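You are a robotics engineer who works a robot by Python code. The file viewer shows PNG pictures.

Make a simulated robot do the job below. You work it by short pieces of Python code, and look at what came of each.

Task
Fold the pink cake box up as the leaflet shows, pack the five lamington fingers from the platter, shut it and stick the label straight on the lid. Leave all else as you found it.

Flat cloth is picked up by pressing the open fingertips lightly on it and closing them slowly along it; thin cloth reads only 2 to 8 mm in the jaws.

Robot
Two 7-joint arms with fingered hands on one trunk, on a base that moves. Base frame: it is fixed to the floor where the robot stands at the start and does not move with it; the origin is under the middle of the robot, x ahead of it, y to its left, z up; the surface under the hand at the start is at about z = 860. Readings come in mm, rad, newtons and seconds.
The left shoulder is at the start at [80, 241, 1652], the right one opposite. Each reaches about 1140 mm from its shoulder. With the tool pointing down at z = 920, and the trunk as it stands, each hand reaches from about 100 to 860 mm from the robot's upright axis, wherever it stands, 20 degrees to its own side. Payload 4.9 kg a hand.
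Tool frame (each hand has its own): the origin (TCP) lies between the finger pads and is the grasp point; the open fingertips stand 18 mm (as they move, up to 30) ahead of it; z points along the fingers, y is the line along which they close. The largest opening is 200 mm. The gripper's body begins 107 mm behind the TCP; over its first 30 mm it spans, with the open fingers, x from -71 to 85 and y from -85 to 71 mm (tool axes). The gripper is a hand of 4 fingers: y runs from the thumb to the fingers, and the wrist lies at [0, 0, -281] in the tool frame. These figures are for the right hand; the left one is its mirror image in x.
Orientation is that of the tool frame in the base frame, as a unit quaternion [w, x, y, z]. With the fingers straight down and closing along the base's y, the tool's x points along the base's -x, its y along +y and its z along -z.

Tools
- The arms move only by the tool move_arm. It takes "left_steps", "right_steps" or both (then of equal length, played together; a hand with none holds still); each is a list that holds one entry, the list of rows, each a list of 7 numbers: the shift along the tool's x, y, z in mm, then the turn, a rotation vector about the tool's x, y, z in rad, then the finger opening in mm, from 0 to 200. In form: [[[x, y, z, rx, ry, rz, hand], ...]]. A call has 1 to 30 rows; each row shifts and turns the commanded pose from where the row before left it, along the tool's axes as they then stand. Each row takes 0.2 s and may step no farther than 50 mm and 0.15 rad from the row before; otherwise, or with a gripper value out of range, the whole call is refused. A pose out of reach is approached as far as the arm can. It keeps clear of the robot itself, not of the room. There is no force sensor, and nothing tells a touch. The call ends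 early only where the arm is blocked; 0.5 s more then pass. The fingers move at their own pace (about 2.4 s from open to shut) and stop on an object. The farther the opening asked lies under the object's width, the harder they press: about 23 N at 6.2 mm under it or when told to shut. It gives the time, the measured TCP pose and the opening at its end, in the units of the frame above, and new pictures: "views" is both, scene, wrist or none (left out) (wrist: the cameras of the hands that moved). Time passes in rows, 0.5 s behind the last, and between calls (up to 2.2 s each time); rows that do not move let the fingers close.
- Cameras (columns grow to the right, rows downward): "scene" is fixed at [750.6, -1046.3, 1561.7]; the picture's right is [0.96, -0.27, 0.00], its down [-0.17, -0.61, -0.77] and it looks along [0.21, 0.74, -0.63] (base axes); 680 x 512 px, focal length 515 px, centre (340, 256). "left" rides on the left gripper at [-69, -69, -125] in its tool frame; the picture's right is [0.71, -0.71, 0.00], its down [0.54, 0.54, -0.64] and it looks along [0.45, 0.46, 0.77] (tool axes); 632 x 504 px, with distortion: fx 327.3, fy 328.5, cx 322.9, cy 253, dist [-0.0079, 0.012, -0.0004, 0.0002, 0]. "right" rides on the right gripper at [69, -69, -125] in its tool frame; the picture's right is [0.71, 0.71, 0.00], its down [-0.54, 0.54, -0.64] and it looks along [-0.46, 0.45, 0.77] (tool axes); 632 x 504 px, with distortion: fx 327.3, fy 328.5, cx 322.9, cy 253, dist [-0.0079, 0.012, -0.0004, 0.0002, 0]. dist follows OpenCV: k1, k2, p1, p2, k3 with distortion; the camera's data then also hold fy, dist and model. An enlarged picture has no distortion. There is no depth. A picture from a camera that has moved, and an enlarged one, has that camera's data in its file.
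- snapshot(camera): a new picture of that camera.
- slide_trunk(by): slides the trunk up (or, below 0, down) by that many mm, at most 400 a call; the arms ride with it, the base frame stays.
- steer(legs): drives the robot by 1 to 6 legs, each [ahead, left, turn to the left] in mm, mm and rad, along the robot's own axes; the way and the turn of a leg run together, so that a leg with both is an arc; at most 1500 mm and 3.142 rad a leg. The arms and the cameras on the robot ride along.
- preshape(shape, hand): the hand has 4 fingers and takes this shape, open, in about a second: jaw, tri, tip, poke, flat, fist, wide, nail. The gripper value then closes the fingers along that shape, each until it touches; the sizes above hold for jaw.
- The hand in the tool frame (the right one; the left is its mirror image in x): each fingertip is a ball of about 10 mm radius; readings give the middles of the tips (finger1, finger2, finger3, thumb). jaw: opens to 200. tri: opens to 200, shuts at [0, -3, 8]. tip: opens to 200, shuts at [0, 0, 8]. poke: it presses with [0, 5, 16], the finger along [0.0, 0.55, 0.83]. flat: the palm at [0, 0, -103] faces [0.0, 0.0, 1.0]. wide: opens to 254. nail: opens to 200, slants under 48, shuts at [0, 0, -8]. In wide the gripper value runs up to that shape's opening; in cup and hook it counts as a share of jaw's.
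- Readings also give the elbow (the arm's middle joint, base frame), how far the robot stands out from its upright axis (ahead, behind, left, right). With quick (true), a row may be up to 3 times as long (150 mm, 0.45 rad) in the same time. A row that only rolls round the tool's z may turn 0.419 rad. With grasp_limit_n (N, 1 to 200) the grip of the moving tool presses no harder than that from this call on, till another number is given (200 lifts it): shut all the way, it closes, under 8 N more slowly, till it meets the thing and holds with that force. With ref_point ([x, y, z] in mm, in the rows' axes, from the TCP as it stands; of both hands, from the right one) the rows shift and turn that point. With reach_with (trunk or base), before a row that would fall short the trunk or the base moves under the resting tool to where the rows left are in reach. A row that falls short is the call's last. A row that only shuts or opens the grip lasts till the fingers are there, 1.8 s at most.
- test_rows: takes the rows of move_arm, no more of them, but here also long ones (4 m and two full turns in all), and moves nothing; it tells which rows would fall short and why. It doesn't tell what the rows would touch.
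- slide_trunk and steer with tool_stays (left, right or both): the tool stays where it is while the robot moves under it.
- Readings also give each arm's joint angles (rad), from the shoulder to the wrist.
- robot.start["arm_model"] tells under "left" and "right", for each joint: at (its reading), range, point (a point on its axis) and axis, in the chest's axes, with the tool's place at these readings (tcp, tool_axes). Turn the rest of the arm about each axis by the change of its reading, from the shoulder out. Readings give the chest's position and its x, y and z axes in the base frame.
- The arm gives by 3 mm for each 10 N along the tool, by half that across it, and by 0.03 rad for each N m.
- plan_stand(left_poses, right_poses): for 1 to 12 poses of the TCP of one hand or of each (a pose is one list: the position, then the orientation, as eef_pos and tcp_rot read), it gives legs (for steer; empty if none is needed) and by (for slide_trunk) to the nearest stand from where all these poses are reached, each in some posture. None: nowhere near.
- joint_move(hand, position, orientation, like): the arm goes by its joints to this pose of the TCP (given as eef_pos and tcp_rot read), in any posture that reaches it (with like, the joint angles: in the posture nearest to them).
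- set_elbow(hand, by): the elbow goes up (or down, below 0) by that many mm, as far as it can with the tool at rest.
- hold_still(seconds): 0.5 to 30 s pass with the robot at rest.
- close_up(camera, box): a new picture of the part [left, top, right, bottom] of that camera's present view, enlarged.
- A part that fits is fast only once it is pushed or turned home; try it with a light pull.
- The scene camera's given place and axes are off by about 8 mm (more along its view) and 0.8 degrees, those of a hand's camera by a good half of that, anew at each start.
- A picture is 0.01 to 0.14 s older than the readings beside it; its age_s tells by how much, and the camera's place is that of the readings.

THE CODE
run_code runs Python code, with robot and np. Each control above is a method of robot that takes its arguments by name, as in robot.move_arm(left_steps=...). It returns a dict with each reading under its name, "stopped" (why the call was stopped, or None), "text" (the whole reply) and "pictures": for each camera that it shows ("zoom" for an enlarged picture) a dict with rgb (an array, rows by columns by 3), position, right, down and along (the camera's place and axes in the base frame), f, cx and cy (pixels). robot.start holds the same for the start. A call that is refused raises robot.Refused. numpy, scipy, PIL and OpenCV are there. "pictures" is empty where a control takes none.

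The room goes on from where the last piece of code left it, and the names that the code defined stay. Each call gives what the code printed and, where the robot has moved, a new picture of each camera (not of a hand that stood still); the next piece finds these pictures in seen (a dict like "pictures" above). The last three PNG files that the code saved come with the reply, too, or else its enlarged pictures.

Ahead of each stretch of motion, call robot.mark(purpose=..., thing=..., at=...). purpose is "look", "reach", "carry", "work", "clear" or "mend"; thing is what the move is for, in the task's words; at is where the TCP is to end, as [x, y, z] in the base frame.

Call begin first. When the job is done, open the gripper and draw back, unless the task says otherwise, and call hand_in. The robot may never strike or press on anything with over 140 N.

Request:
begin()

```text
The code runs in /workdir/runs/start0.
t: 0.0
left_eef_pos: [646.6, 200.1, 1087.8]
left_tcp_rot: [-0.001, 0.0, 1.0, 0.0]
left_grip_width: 199.6
left_shape: jaw
left_fingertips: [[-109.8, -0.1, 7.8], [0.2, 110.5, 7.9], [110.0, -0.1, 8.0], [-0.7, -109.7, 8.8]]
left_joint angles: [-0.094, 0.297, 0.031, 1.702, -0.01, -1.995, 1.632]
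left_elbow: [249.6, 224.0, 1235.1]
right_eef_pos: [673.5, -366.3, 1086.2]
right_tcp_rot: [-0.001, 0.0, 1.0, 0.0]
right_grip_width: 199.8
right_shape: jaw
right_fingertips: [[109.3, -0.1, 8.2], [0.4, 109.3, 7.9], [-109.2, 0.4, 7.9], [0.9, -110.6, 8.1]]
right_joint angles: [0.154, 0.379, 0.075, 1.581, -0.03, -1.957, -1.803]
right_elbow: [283.7, -275.7, 1251.6]
trunk travel left (down, up): [-670.0, 170.0]
robot x, y, heading: [1.7, 0.4, -0.002]
stands out: [794.0, 300.0, 325.0, 487.0]
chest position: [7.9, -0.4, 1651.0]
chest axes: [[1.0, 0.0, -0.0042], [0.0, 1.0, 0.0005], [0.0042, -0.0005, 1.0]]
at 0 s; pictures: scene, right, left
```

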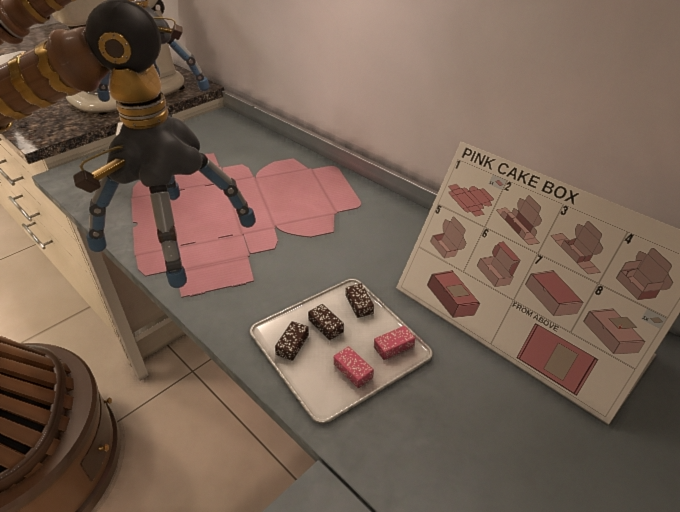

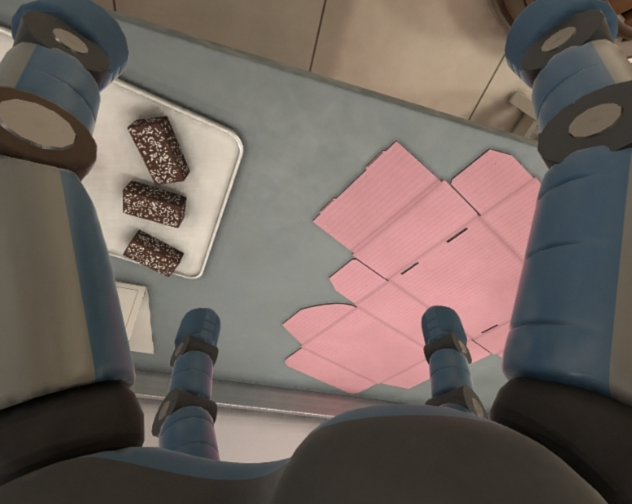

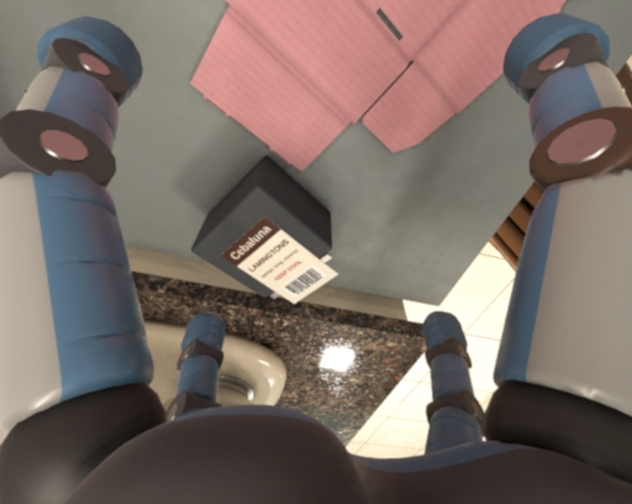

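```python
from PIL import Image
import os, json
print(robot.start.keys())
def save(p,name):
    Image.fromarray(p['rgb']).save(name)
r=robot.close_up(camera='scene',box=[395,135,680,430]); save(r['pictures']['zoom'],'leaf.png'); print(r['pictures']['zoom']['rgb'].shape)
r=robot.close_up(camera='scene',box=[430,145,570,260]); save(r['pictures']['zoom'],'leaf1.png')
r=robot.close_up(camera='scene',box=[540,190,680,310]); save(r['pictures']['zoom'],'leaf2.png')
print(r['text'])
for k,v in robot.start['pictures'].items():
    print(k,{a:b for a,b in v.items() if a!='rgb'})
print(robot.start['arm_model'])
```

```text
dict_keys(['stopped', 'text', 't', 'left_eef_pos', 'left_tcp_rot', 'left_grip_width', 'left_shape', 'left_fingertips', 'left_joint angles', 'left_elbow', 'right_eef_pos', 'right_tcp_rot', 'right_grip_width', 'right_shape', 'right_fingertips', 'right_joint angles', 'right_elbow', 'trunk travel left (down, up)', 'robot x, y, heading', 'stands out', 'chest position', 'chest axes', 'pictures', 'arm_model'])
(512, 680, 3)
4.27 times; it has an f, cx and cy of its own
scene {'position': array([  750.6, -1046.3,  1561.7]), 'right': array([ 0.9632, -0.2688,  0.    ]), 'down': array([-0.1706, -0.6115, -0.7726]), 'along': array([ 0.2077,  0.7442, -0.6348]), 'f': 514.6, 'cx': 340.0, 'cy': 256.0, 'age_s': 0.116}
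right {'position': array([ 604.9, -433.9, 1212. ]), 'right': array([-7.076e-01,  7.066e-01,  4.000e-04]), 'down': array([0.5413, 0.5416, 0.6431]), 'along': array([ 0.4543,  0.4553, -0.7657]), 'f': 327.3, 'cx': 322.9, 'cy': 253.0, 'fy': 328.5, 'dist': array([-0.0079,  0.012 , -0.0004,  0.0002,  0.    ]), 'model': 'radial', 'age_s': 0.111}
left {'position': array([ 715.2,  131.6, 1211.8]), 'right': array([-7.078e-01, -7.064e-01,  7.000e-04]), 'down': array([-0.5398,  0.5414,  0.6446]), 'along': array([-0.4558,  0.4559, -0.7645]), 'f': 327.3, 'cx': 322.9, 'cy': 253.0, 'fy': 328.5, 'dist': array([-0.0079,  0.012 , -0.0004,  0.0002,  0.    ]), 'model': 'radial', 'age_s': 0.111}
{'left': {'at': [-0.09495, 0.29688, 0.03089, 1.70152, -0.01012, -1.99509, 1.63188], 'range': [[-1.8675, 1.8675], [-1.15192, 2.16421], [-2.56563, 2.56563], [0.03491, 2.56563], [-2.86234, 2.86234], [-2.00713, 2.00713], [-3.00197, 3.00197]], 'point': [[72.6, 241.8, 110.6], [73.1, 241.8, 0.3], [112.7, 238.0, -127.8], [244.6, 226.7, -414.5], [381.6, 217.9, -396.8], [636.1, 202.3, -279.4], [636.6, 202.2, -349.4]], 'axis': [[-0.0042, 0.0005, 1.0], [-0.0949, -0.9955, 0.0001], [-0.2951, 0.0282, 0.955], [-0.0654, -0.9978, 0.0093], [-0.9066, 0.0555, -0.4183], [-0.0612, -0.9981, 0.0002], [-0.0072, 0.0006, 1.0]], 'slides': [False, False, False, False, False, False, False], 'tcp': [638.1, 202.1, -560.1], 'tool_axes': [[-1.0, 0.0001, -0.0072], [0.0001, 1.0, -0.0006], [0.0072, -0.0006, -1.0]]}, 'right': {'at': [0.15307, 0.37874, 0.07435, 1.58197, -0.0288, -1.95669, -1.80362], 'range': [[-1.8675, 1.8675], [-1.15192, 2.16421], [-2.56563, 2.56563], [0.03491, 2.56563], [-2.86234, 2.86234], [-2.00713, 2.00713], [-3.00197, 3.00197]], 'point': [[72.6, -240.0, 110.9], [73.1, -240.1, 0.6], [122.7, -247.7, -123.9], [275.7, -274.4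, -398.8], [410.1, -305.1, -386.4], [662.3, -365.1, -278.9], [662.8, -365.2, -348.9]], 'axis': [[0.0042, -0.0005, -1.0], [-0.1525, -0.9883, -0.0001], [0.3693, -0.0569, -0.9276], [-0.2202, -0.9751, -0.0279], [0.8987, -0.2139, 0.383], [-0.231, -0.9729, -0.0012], [0.0072, -0.0005, -1.0]], 'slides': [False, False, False, False, False, False, False], 'tcp': [664.3, -365.3, -559.6], 'tool_axes': [[-1.0, 0.0003, -0.0072], [0.0003, 1.0, -0.0005], [0.0072, -0.0005, -1.0]]}}
at 0 s; pictures: leaf.png, leaf1.png, leaf2.png
```

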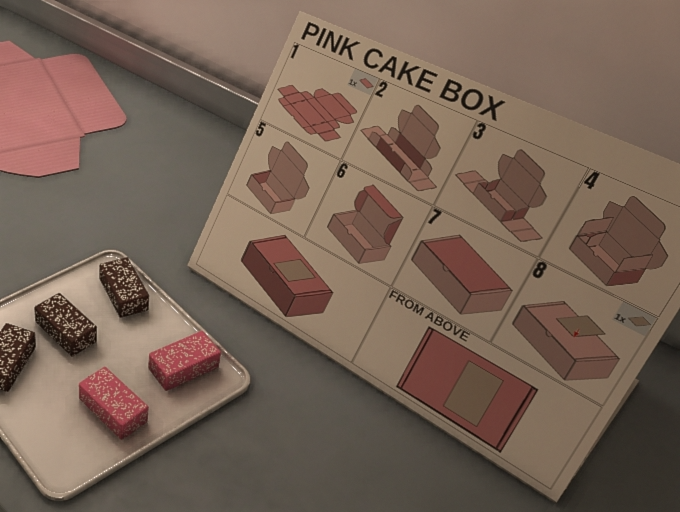

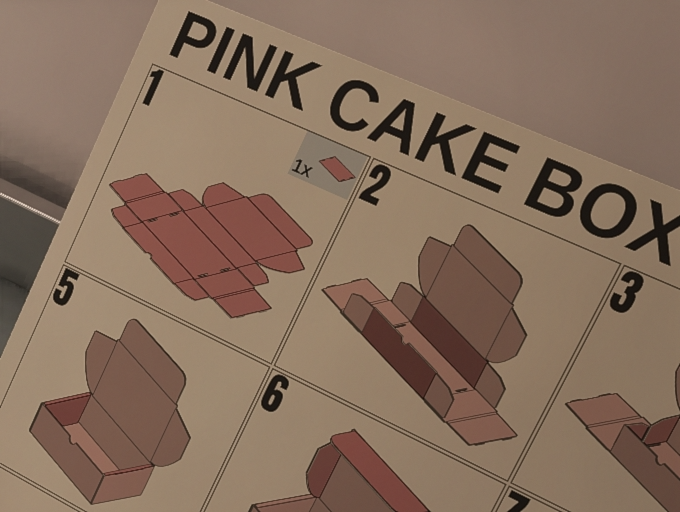

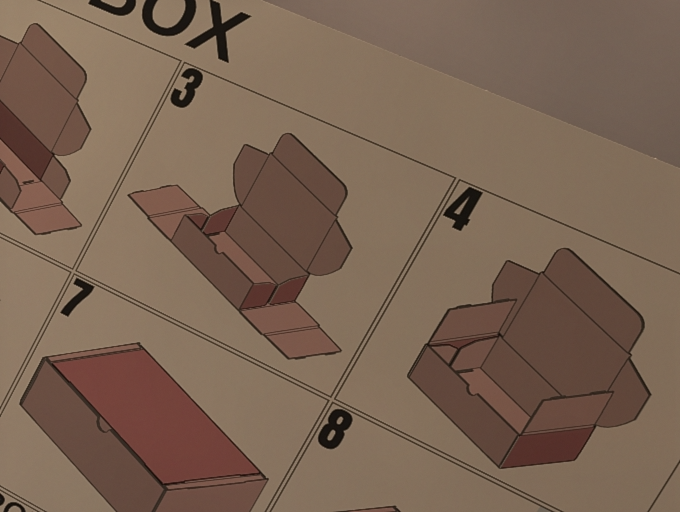

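```python
r=robot.close_up(camera='scene',box=[410,205,530,295]); save(r['pictures']['zoom'],'leaf1.png')
r=robot.close_up(camera='scene',box=[510,255,660,367]); save(r['pictures']['zoom'],'leaf2.png')
r=robot.close_up(camera='scene',box=[490,300,640,412]); save(r['pictures']['zoom'],'leaf3.png')
```

```text
at 0 s; pictures: leaf1.png, leaf2.png, leaf3.png
```

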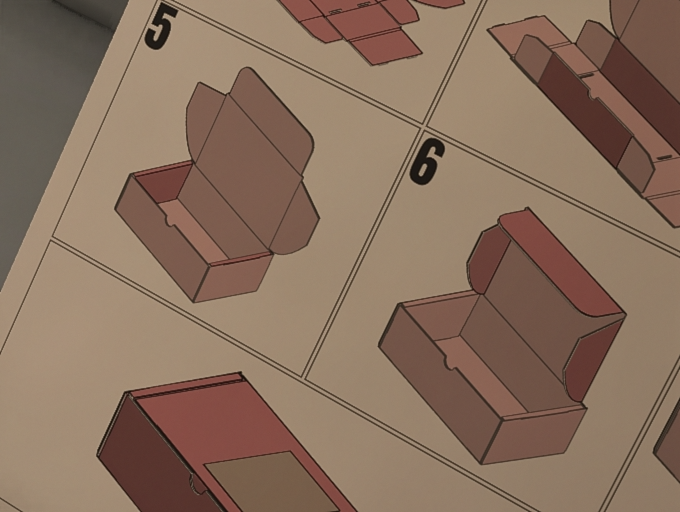

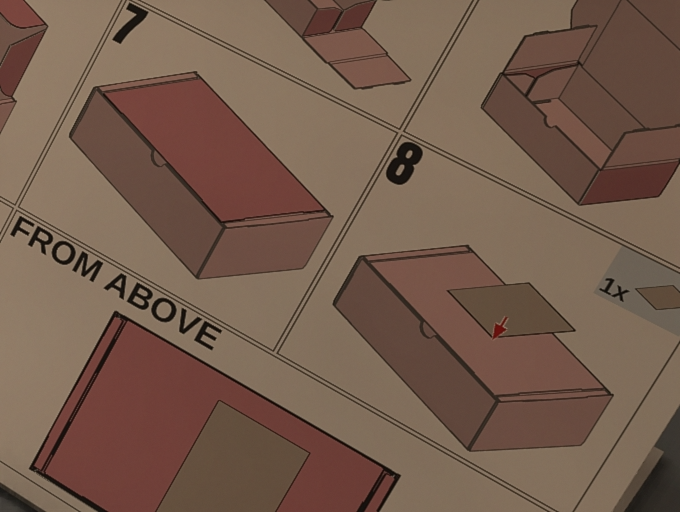

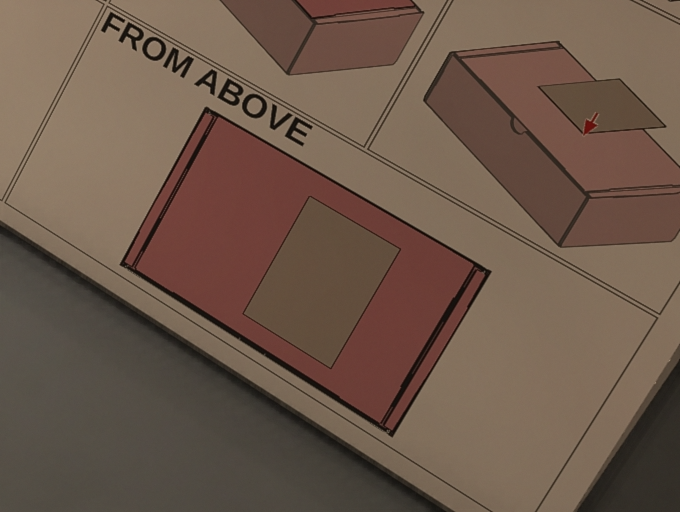

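```python
r=robot.close_up(camera='scene',box=[120,130,370,318]); save(r['pictures']['zoom'],'b1.png'); zs=r['pictures']['zoom']
r=robot.close_up(camera='right',box=[260,130,600,400]); save(r['pictures']['zoom'],'b2.png'); zr=r['pictures']['zoom']
r=robot.close_up(camera='left',box=[170,0,570,320]); save(r['pictures']['zoom'],'b3.png'); zl=r['pictures']['zoom']
for v in (zs,zr,zl): print({a:b for a,b in v.items() if a!='rgb'}, v['rgb'].shape)
```

```text
{'position': array([  750.6, -1046.3,  1561.7]), 'right': array([ 0.9632, -0.2688,  0.    ]), 'down': array([-0.1706, -0.6115, -0.7726]), 'along': array([ 0.2077,  0.7442, -0.6348]), 'f': 1399.7, 'cx': 598.4, 'cy': 343.0, 'age_s': 0.116} (512, 680, 3)
{'position': array([ 604.9, -433.9, 1212. ]), 'right': array([-7.076e-01,  7.066e-01,  4.000e-04]), 'down': array([0.5413, 0.5416, 0.6431]), 'along': array([ 0.4543,  0.4553, -0.7657]), 'f': 608.6, 'cx': 117.0, 'cy': 229.6, 'age_s': 0.111} (504, 632, 3)
{'position': array([ 715.2,  131.6, 1211.8]), 'right': array([-7.078e-01, -7.064e-01,  7.000e-04]), 'down': array([-0.5398,  0.5414,  0.6446]), 'along': array([-0.4558,  0.4559, -0.7645]), 'f': 516.8, 'cx': 241.8, 'cy': 398.1, 'age_s': 0.111} (504, 632, 3)
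at 0 s; pictures: b1.png, b2.png, b3.png
```

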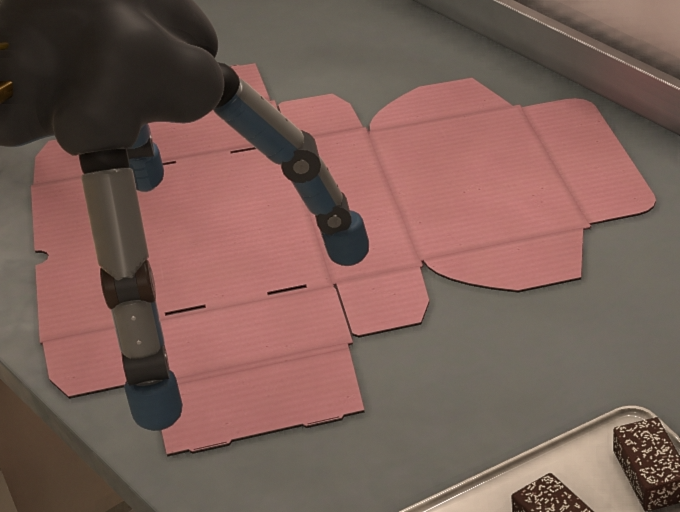

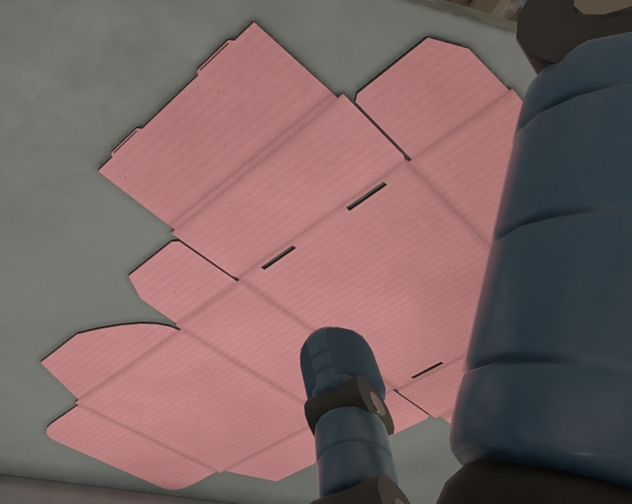

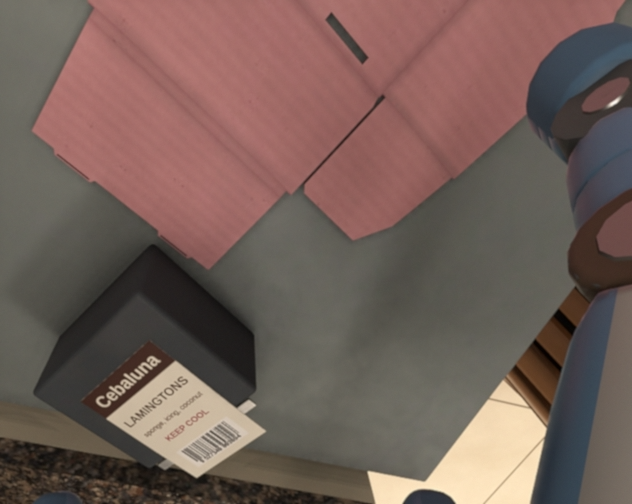

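```python
import cv2
from scipy.spatial.transform import Rotation as Rot
np.set_printoptions(precision=1,suppress=True,linewidth=150)
def proj(p,P):
    P=np.asarray(P,float); d=P-p['position']
    x=d@p['right']; y=d@p['down']; z=d@p['along']
    x=x/z; y=y/z
    if 'dist' in p:
        k1,k2,p1,p2,k3=p['dist']; r2=x*x+y*y; rad=1+k1*r2+k2*r2*r2+k3*r2**3
        x,y=x*rad+2*p1*x*y+p2*(r2+2*x*x), y*rad+p1*(r2+2*y*y)+2*p2*x*y
    u=p['f']*x+p['cx']; v=p.get('fy',p['f'])*y+p['cy']
    u=np.where(z>1,u,-1e4)
    return np.stack([u,v],-1)
def ray(p,uv):
    x=(uv[0]-p['cx'])/p['f']; y=(uv[1]-p['cy'])/p.get('fy',p['f'])
    if 'dist' in p:
        q=cv2.undistortPoints(np.array([[[x,y]]],float),np.eye(3),np.array(p['dist']))[0,0]; x,y=q
    d=x*p['right']+y*p['down']+p['along']
    return p['position'],d/np.linalg.norm(d)
def onz(p,uv,z):
    o,d=ray(p,uv); return o+d*(z-o[2])/d[2]
def tri(*obs):
    A=np.zeros((3,3)); b=np.zeros(3); rs=[]
    for p,uv in obs:
        o,d=ray(p,uv); M=np.eye(3)-np.outer(d,d); A+=M; b+=M@o; rs.append((o,M))
    X=np.linalg.solve(A,b)
    return X,[float(np.linalg.norm(M@(X-o))) for o,M in rs]
def ortho(p,x0,x1,y0,y1,z,s=1.5,grid=50):
    # image: up=+x, left=+y
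    W=int((y1-y0)*s); H=int((x1-x0)*s)
    ys=y1-(np.arange(W)+.5)/s; xs=x1-(np.arange(H)+.5)/s
    X,Y=np.meshgrid(xs,ys,indexing='ij')
    uv=proj(p,np.stack([X,Y,np.full_like(X,z)],-1)).astype(np.float32)
    im=cv2.remap(p['rgb'],uv[...,0]-.5,uv[...,1]-.5,cv2.INTER_CUBIC).copy()
    if grid:
        for x in range(int(np.ceil(x0/grid))*grid,int(x1)+1,grid):
            r=int((x1-x)*s); cv2.line(im,(0,r),(8,r),(255,255,0),1); cv2.putText(im,str(x),(10,r+4),0,0.4,(255,255,0),1)
            for y in range(int(np.ceil(y0/grid))*grid,int(y1)+1,grid):
                c=int((y1-y)*s); cv2.drawMarker(im,(c,r),(0,255,255),0,5,1)
        for y in range(int(np.ceil(y0/grid))*grid,int(y1)+1,grid):
            c=int((y1-y)*s); cv2.putText(im,str(y),(c-12,12),0,0.4,(255,255,0),1)
    return im
P0=robot.start['pictures']
for k in P0:
    Image.fromarray(ortho(P0[k],400,1250,-800,450,860,s=0.9)).save('o_%s.png'%k)
```

```text
at 0 s; pictures: o_scene.png, o_right.png, o_left.png
```

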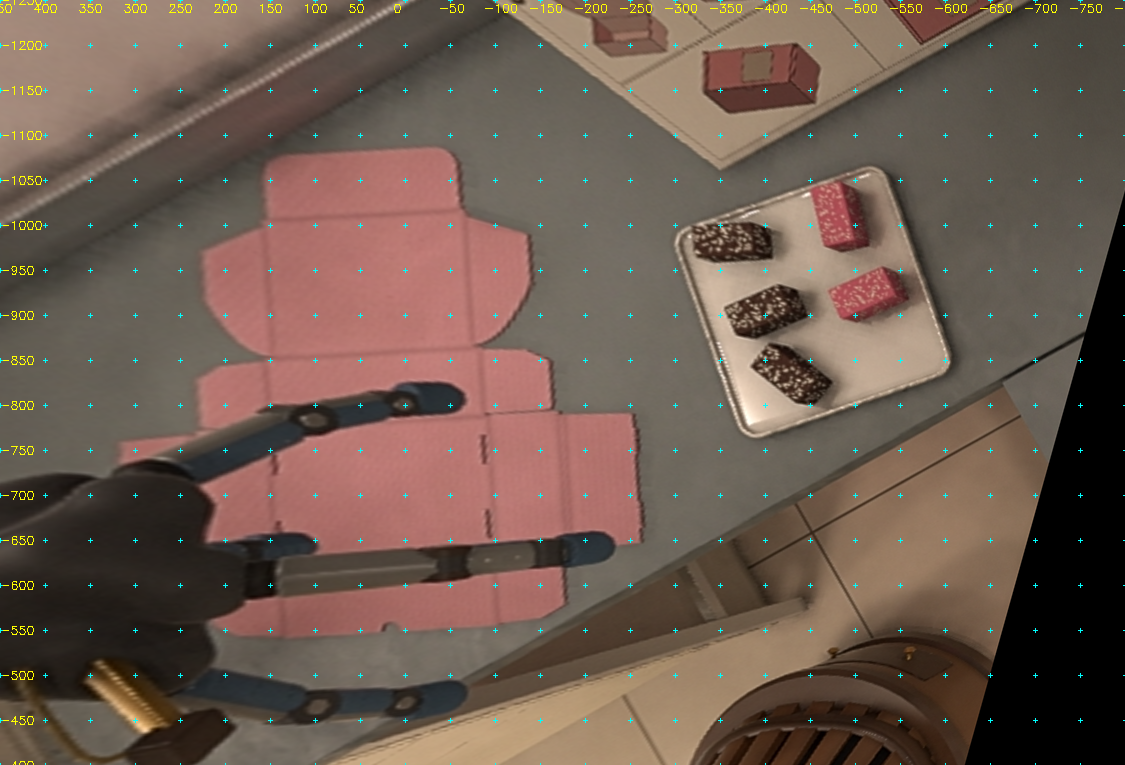

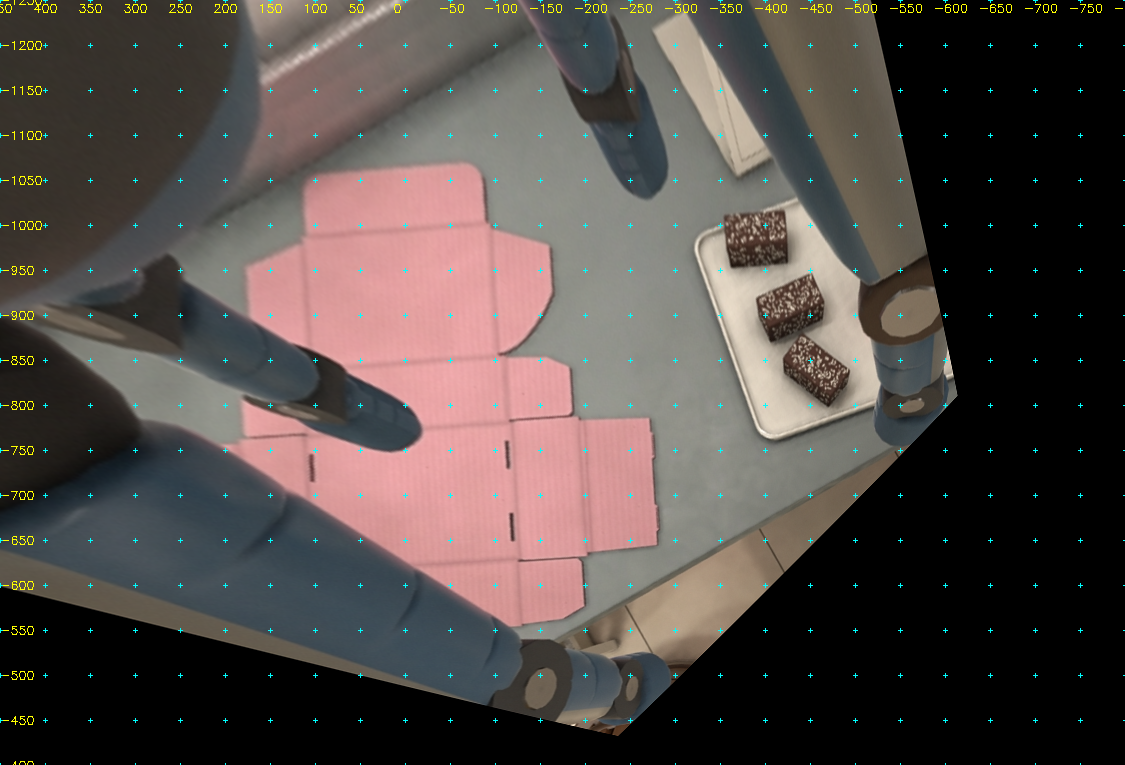

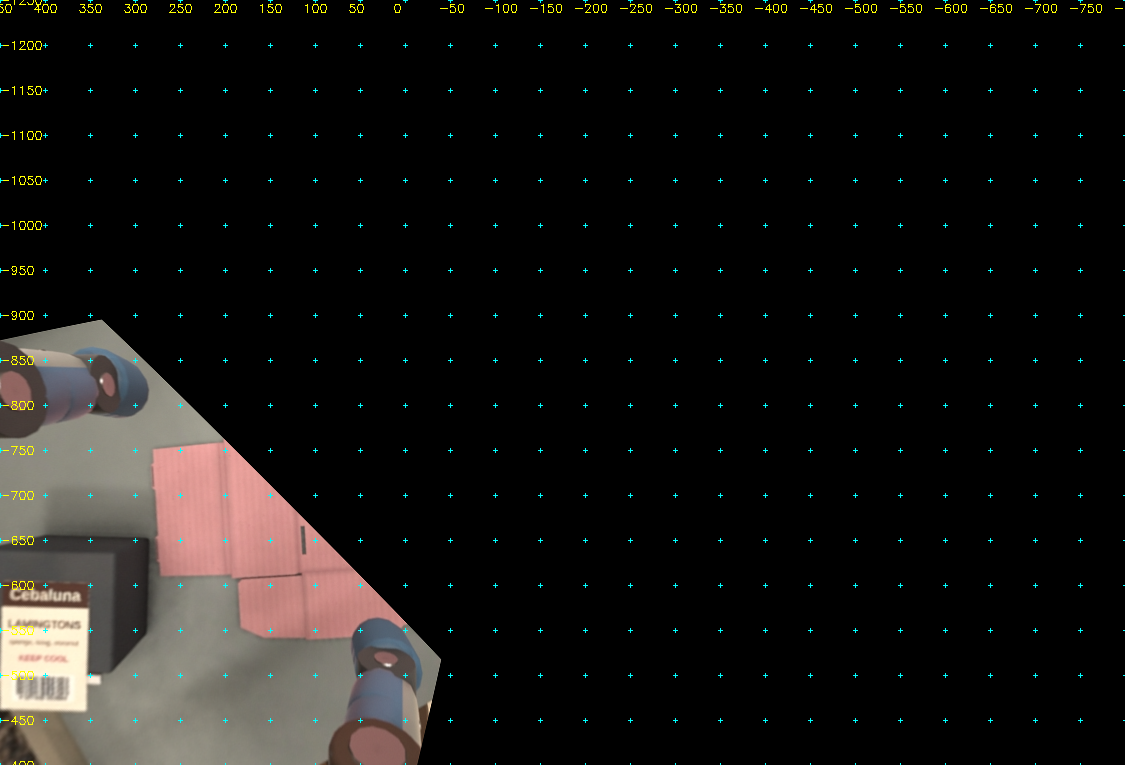

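```python
import time, pickle
SZ={'scene':(680,512),'left':(632,504),'right':(632,504)}
def mosaic(cam,box=None,k=4):
    W,H=SZ[cam]
    if box is None: box=[0,0,W,H]
    base=robot.snapshot(camera=cam)['pictures'][cam]
    l,t,r,b=box
    tw,th=W/k,H/k
    nx=max(1,int(np.ceil((r-l+6)/(tw-6)))); ny=max(1,int(np.ceil((b-t+6)/(th-6))))
    f=base['f']*k
    out={kk:base[kk] for kk in ('position','right','down','along')}
    out.update(f=f,cx=(base['cx']-l)*k,cy=(base['cy']-t)*k)
    OW,OH=int((r-l)*k),int((b-t)*k)
    im=np.zeros((OH,OW,3),np.uint8)
    U,V=np.meshgrid(np.arange(OW)+.5,np.arange(OH)+.5)
    xn=(U-out['cx'])/f; yn=(V-out['cy'])/f
    for i in range(nx):
        for j in range(ny):
            x0=l-2+(r-l+4-tw)*(i/(nx-1) if nx>1 else .5); y0=t-2+(b-t+4-th)*(j/(ny-1) if ny>1 else .5)
            x0=min(max(x0,0),W-tw); y0=min(max(y0,0),H-th)
            z=robot.close_up(camera=cam,box=[x0,y0,x0+tw,y0+th])['pictures']['zoom']
            u=(xn*z['f']+z['cx']); v=(yn*z.get('fy',z['f'])+z['cy'])
            h,w=z['rgb'].shape[:2]
            m=(u>1)&(u<w-1)&(v>1)&(v<h-1)
            rm=cv2.remap(z['rgb'],(u-.5).astype(np.float32),(v-.5).astype(np.float32),cv2.INTER_LINEAR)
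            im[m]=rm[m]
    out['rgb']=im; out['cam']=cam
    return out
t0=time.time()
ms0=mosaic('scene',[70,130,380,320],k=5); print(time.time()-t0)
mr0=mosaic('right',[270,130,550,400],k=5)
ml0=mosaic('left',[180,0,570,310],k=4); print(time.time()-t0)
save(ms0,'m1.png'); save(mr0,'m2.png'); save(ml0,'m3.png')
```

```text
9.78369688987732
30.523027658462524
at 0 s; pictures: m1.png, m2.png, m3.png
```

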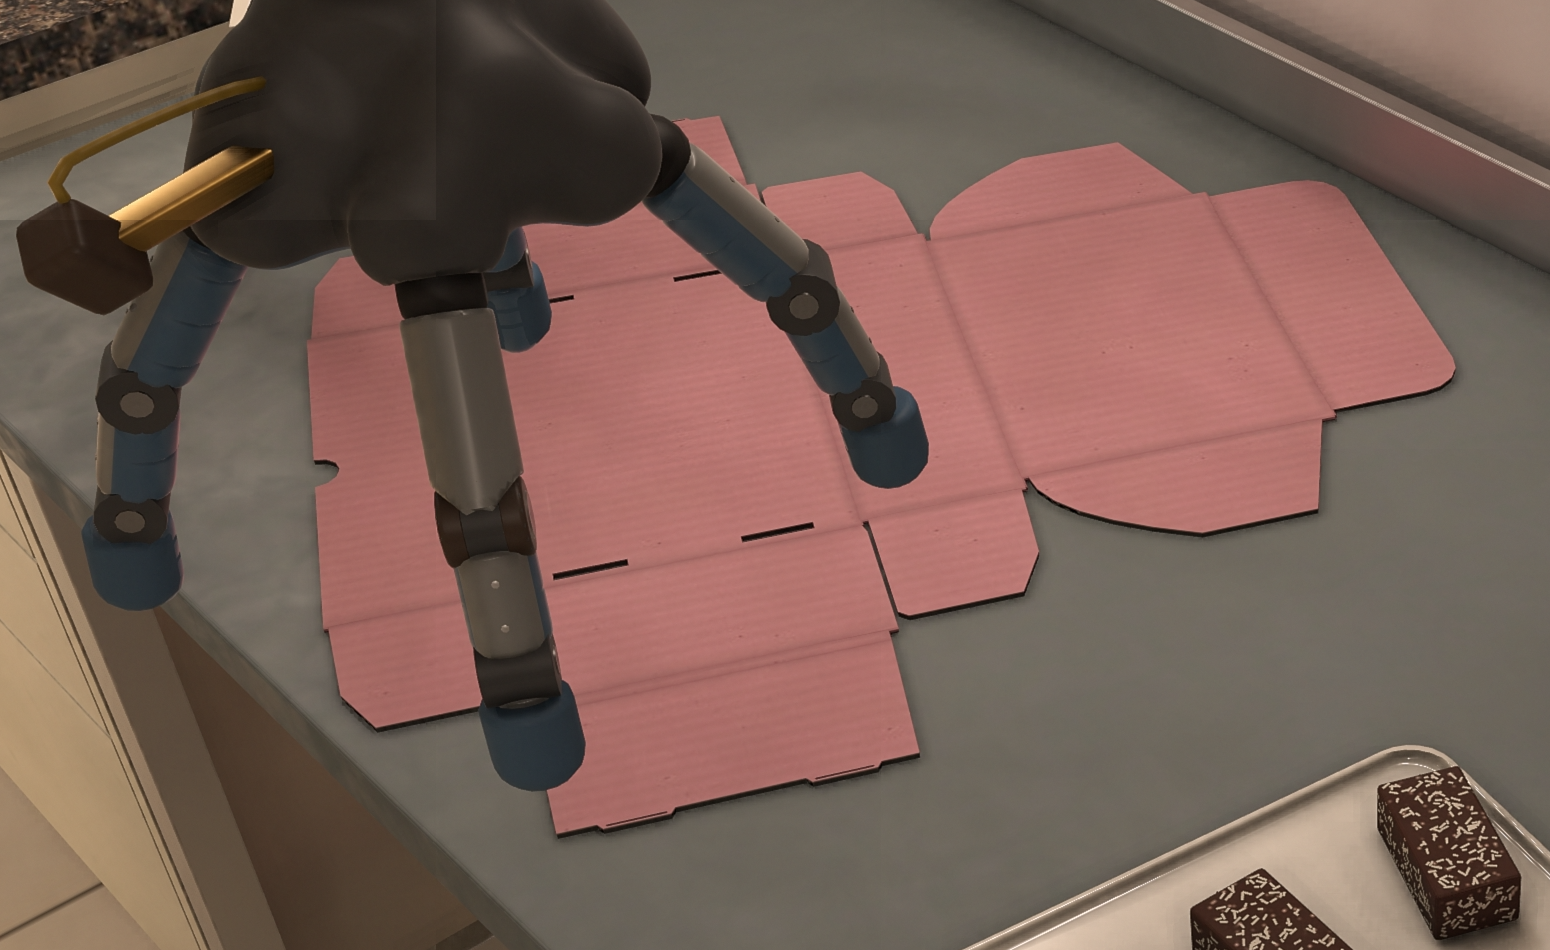

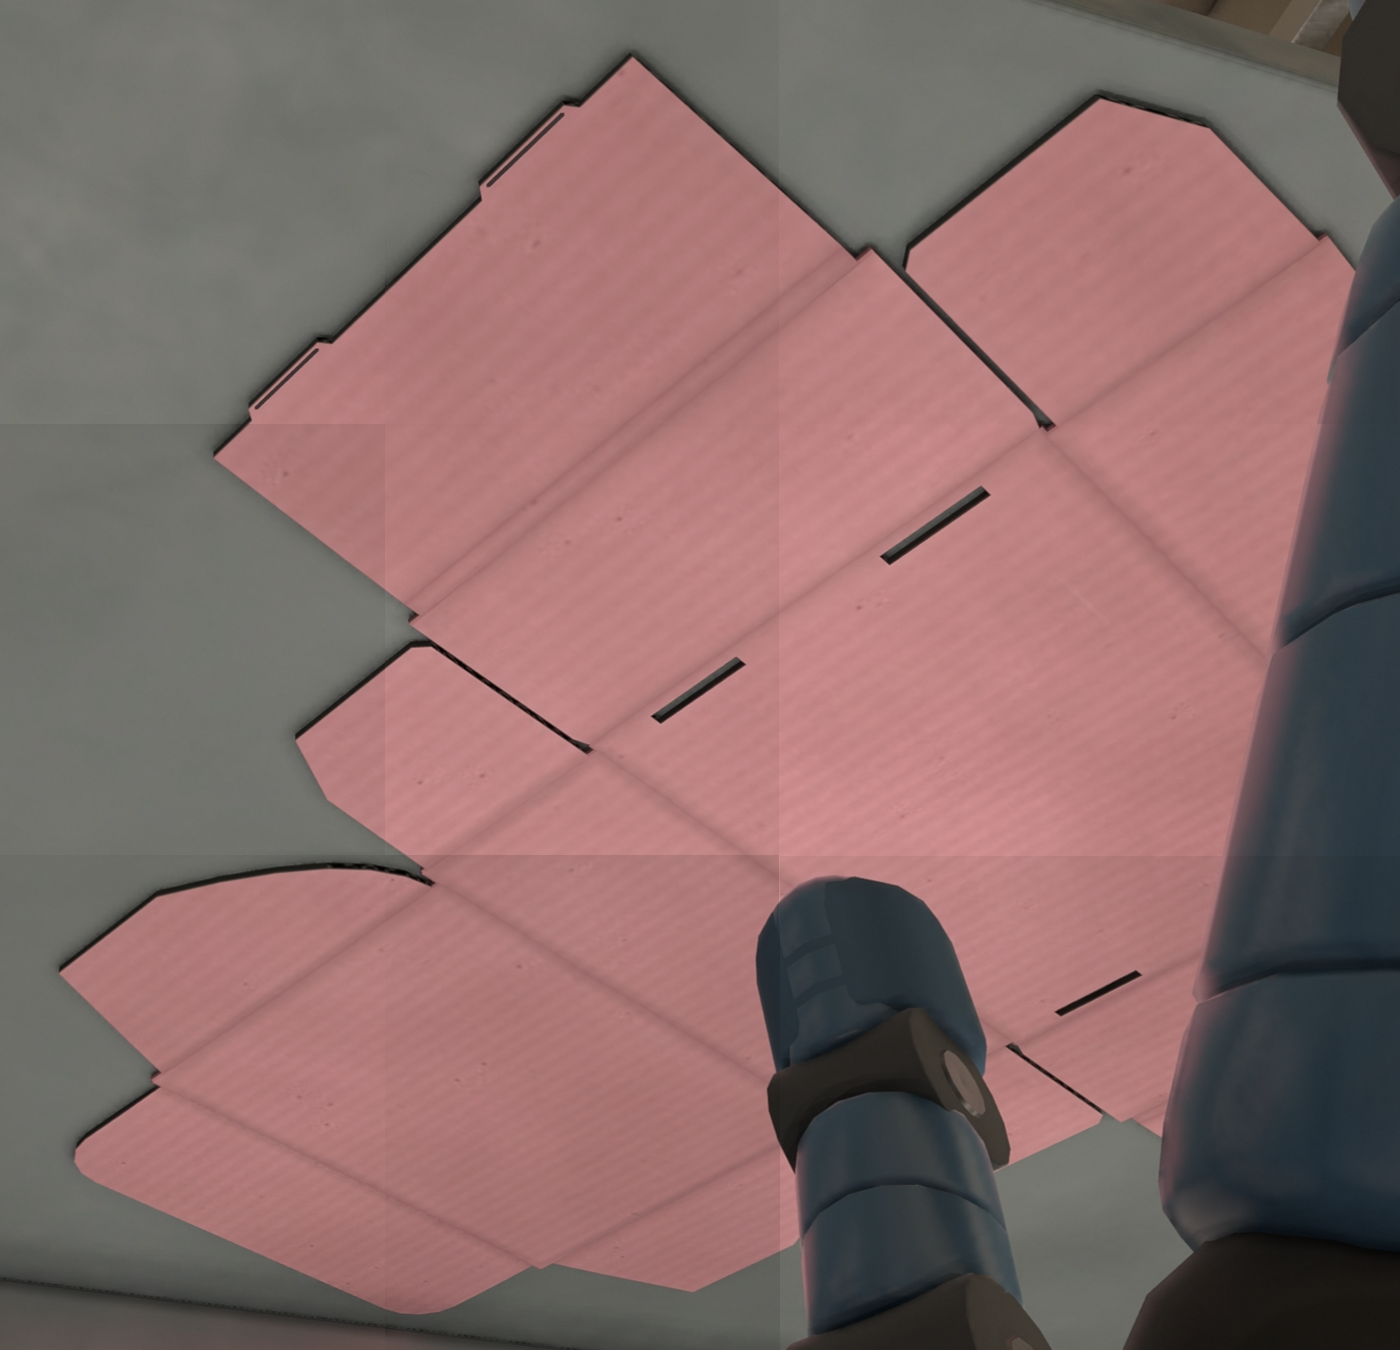

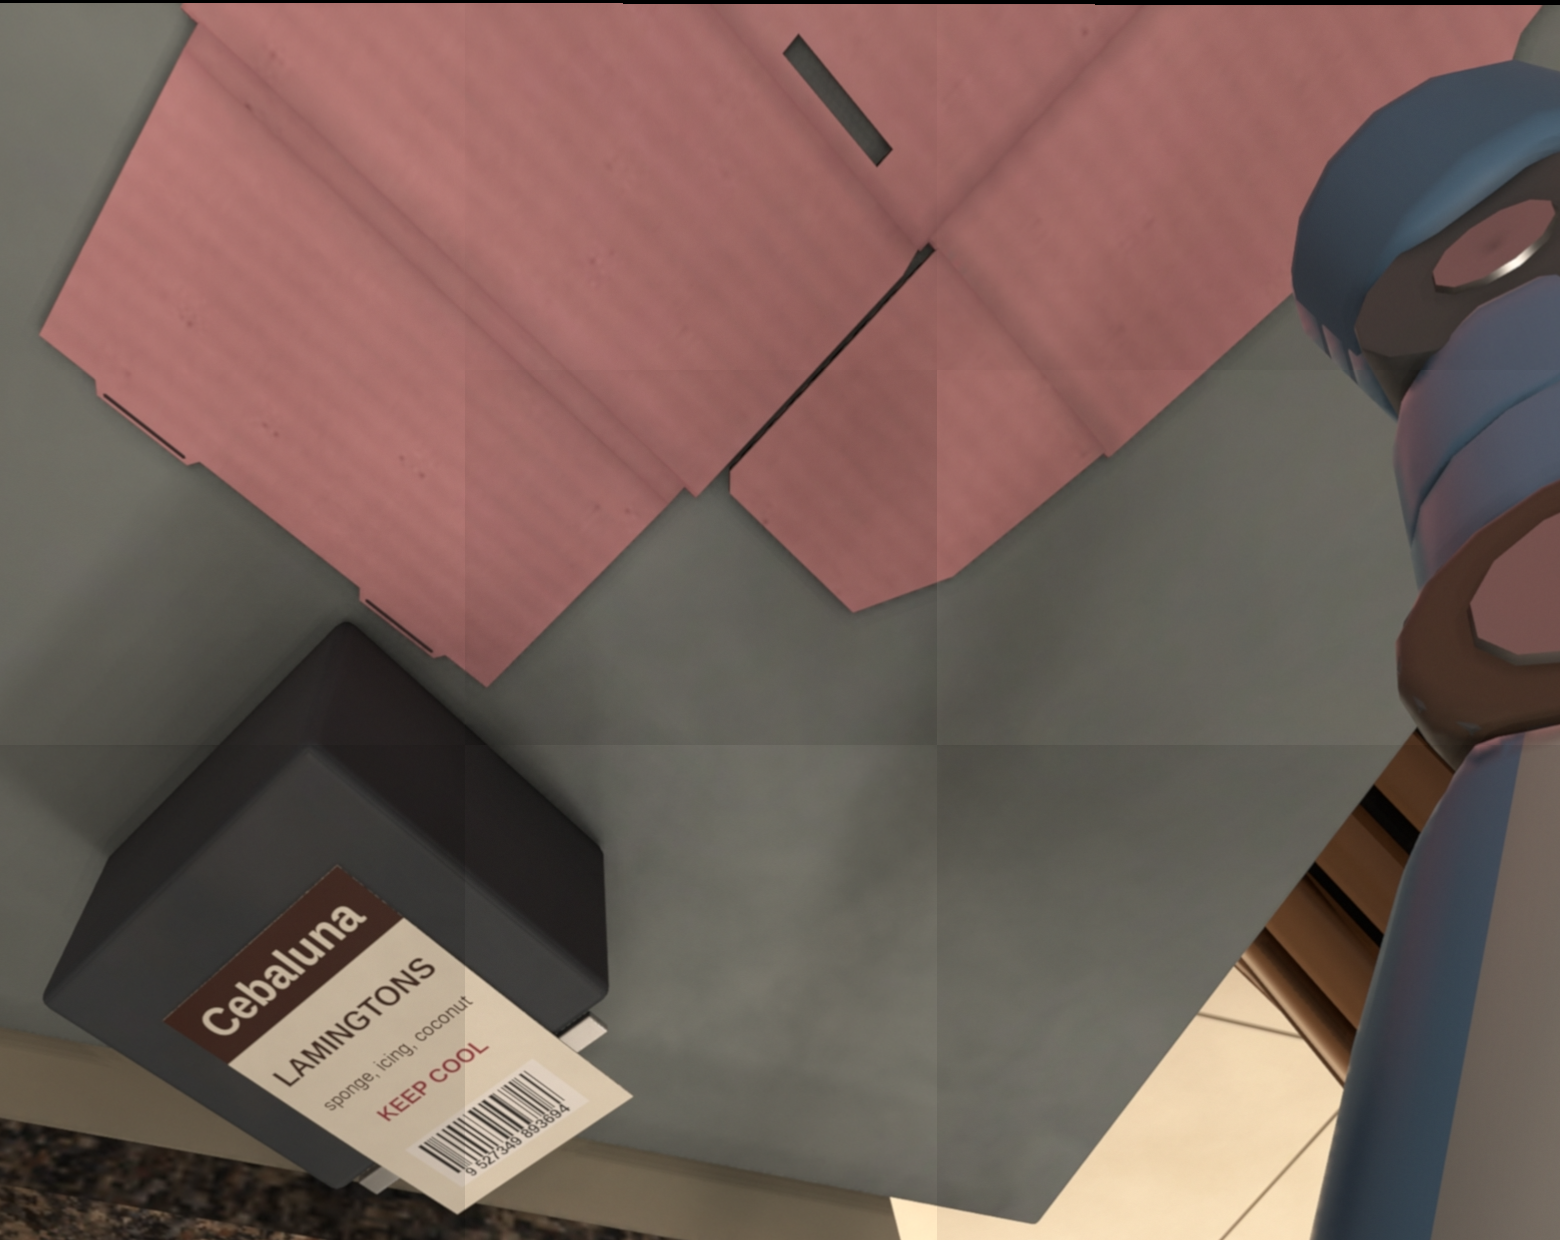

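```python
from scipy.optimize import least_squares
def corr(p,c):
    # c: 6 vector: shift in camera axes (mm), rotvec in camera axes
    R=np.stack([p['right'],p['down'],p['along']],1)
    U,_,Vt=np.linalg.svd(R); R=U@Vt
    q=dict(p); q['position']=p['position']+R@c[:3]
    R2=R@Rot.from_rotvec(c[3:]).as_matrix()
    q['right'],q['down'],q['along']=R2.T
    return q
# name, side(-1 right,+1 left), pixel
obsS=[('inF',-1,(919,753)),('inN',-1,(557,833)),('outF',-1,(898,628)),('s1n',-1,(554,575)),('s1f',-1,(627,562)),('s2n',-1,(742,538)),('s2f',-1,(813,525)),('s2n',1,(675,278)),
('be1',-1,(908,614)),('be2',-1,(1024,592)),('be3',-1,(1039,551)),('be2',1,(862,172)),('be3',1,(894,190)),('fl1',-1,(1318,510)),('fl2',-1,(1203,533)),('lidF',-1,(1336,415)),('lidF',1,(1207,193)),('fl1',1,(1118,143)),('fl2',1,(1021,158)),
('fe2',-1,(378,726)),('fe3',-1,(342,696)),('fw',-1,(324,628)),('fw',1,(307,340)),('inF',1,(720,116))]
obsR=[('inF',-1,(215,457)),('inN',-1,(632,57)),('outF',-1,(410,622)),('outN',-1,(871,250)),('s1n',-1,(986,491)),('s1f',-1,(885,560)),('s2n',-1,(741,661)),('s2f',-1,(657,719)),('s2n',1,(1138,973)),('s2f',1,(1058,1014)),
('be1',-1,(415,647)),('be2',-1,(296,740)),('be3',-1,(327,799)),('fl1',-1,(60,972)),('fl2',-1,(158,895)),('lidF',-1,(152,1079)),('lidF',1,(541,1268)),('fl1',1,(694,1292)),('fe2',-1,(1100,98)),('fe3',-1,(1210,128)),('fw',-1,(1327,237)),('fe1',-1,(909,250))]
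obsL=[('inF',1,(40,334)),('inN',1,(486,686)),('outN',1,(695,497)),('outF',1,(181,9)),('s1n',1,(884,158)),('s1f',1,(791,44)),('fw',1,(1108,458)),('fe2',1,(853,612)),('fe3',1,(954,576)),('fe1',1,(731,492))]
names=sorted({o[0] for o in obsS+obsR+obsL})
init={}
for m,ob in ((ms0,obsS),(mr0,obsR),(ml0,obsL)):
    for n,s,uv in ob:
        P=onz(m,uv,862); init[n]=[P[0]-700,abs(P[1])]
def unpack(x):
    return x[0:6],x[6:12],x[12:18],x[18:22],dict(zip(names,x[22:].reshape(-1,2)))
def bpt(pose,u,v,w=0):
    c,s=np.cos(pose[2]),np.sin(pose[2]); return np.array([pose[0]+c*u-s*v,pose[1]+s*u+c*v,pose[3]+w])
def res(x):
    cs,cr,cl,pose,pt=unpack(x); r=[]
    for m,c,ob in ((ms0,cs,obsS),(mr0,cr,obsR),(ml0,cl,obsL)):
        q=corr(m,c)
        for n,s,uv in ob:
            r+=list((proj(q,bpt(pose,pt[n][0],s*pt[n][1]))-uv)/1.5)
    r+=list(cs[:3]/[6,6,10])+list(cs[3:]/0.011)
    for c in (cr,cl): r+=list(c[:3]/3)+list(c[3:]/0.006)
    r.append((pose[3]-862)/3); r.append((pt['inF'][0]+pt['inN'][0])/0.1)
    return np.array(r)
x0=np.r_[np.zeros(18),700,0,0,862,np.array([init[n] for n in names]).ravel()]
sol=least_squares(res,x0,x_scale='jac')
cs,cr,cl,pose0,pt=unpack(sol.x)
np.set_printoptions(precision=3)
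print(cs,cr,cl,pose0,np.degrees(pose0[2]),np.sqrt(np.mean(sol.fun**2)))
np.set_printoptions(precision=1)
print(pt)
def ortho_box(p,pose,u0,u1,v0,v1,w=0,s=2,grid=20):
    W=int((v1-v0)*s); H=int((u1-u0)*s)
    vs=v1-(np.arange(W)+.5)/s; us=u1-(np.arange(H)+.5)/s
    U,V=np.meshgrid(us,vs,indexing='ij')
    c,sn=np.cos(pose[2]),np.sin(pose[2])
    uv=proj(p,np.stack([pose[0]+c*U-sn*V,pose[1]+sn*U+c*V,np.full_like(U,pose[3]+w)],-1)).astype(np.float32)
    im=cv2.remap(p['rgb'],uv[...,0]-.5,uv[...,1]-.5,cv2.INTER_CUBIC).copy()
    if grid:
        for u in range(int(np.ceil(u0/grid))*grid,int(u1)+1,grid):
            r=int((u1-u)*s); cv2.putText(im,str(u),(2,r+4),0,0.4,(255,255,0),1)
            for v in range(int(np.ceil(v0/grid))*grid,int(v1)+1,grid):
                cv2.drawMarker(im,(int((v1-v)*s),r),(0,255,255),0,5,1)
        for v in range(int(np.ceil(v0/grid))*grid,int(v1)+1,grid):
            cv2.putText(im,str(v),(int((v1-v)*s)-12,12),0,0.4,(255,255,0),1)
    return im
Image.fromarray(ortho_box(corr(mr0,cr),pose0,-170,380,-300,140,s=2.5)).save('m1.png')
Image.fromarray(ortho_box(corr(ms0,cs),pose0,-170,380,-300,300,s=2.5)).save('m2.png')
```

```text
[ 0.152 -2.994  4.525 -0.013 -0.003 -0.003] [ 1.608 -0.314 -0.599 -0.008  0.003  0.003] [ 0.08  -0.107 -2.917  0.     0.002 -0.001] [698.173   1.793   0.062 859.261] 3.5492944082905304 0.40944958493122313
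{'be1': array([ 83.7, 186.8]), 'be2': array([134.2, 187.5]), 'be3': array([146.9, 162.6]), 'fe1': array([-84.1, 187.4]), 'fe2': array([-134. ,  187.6]), 'fe3': array([-146.9,  162.4]), 'fl1': array([272.2, 173.3]), 'fl2': array([218.2, 173.4]), 'fw': array([-151.8,  115.8]), 'inF': array([ 70.9, 273.5]), 'inN': array([-70.9, 273.6]), 'lidF': array([302.7, 107.5]), 'outF': array([ 77.9, 194.6]), 'outN': array([-78. , 194.5]), 's1f': array([-24.9, 111.8]), 's1n': array([-56.5, 111.8]), 's2f': array([ 56.4, 111.7]), 's2n': array([ 25.1, 111.6])}
at 0 s; pictures: m1.png, m2.png
```

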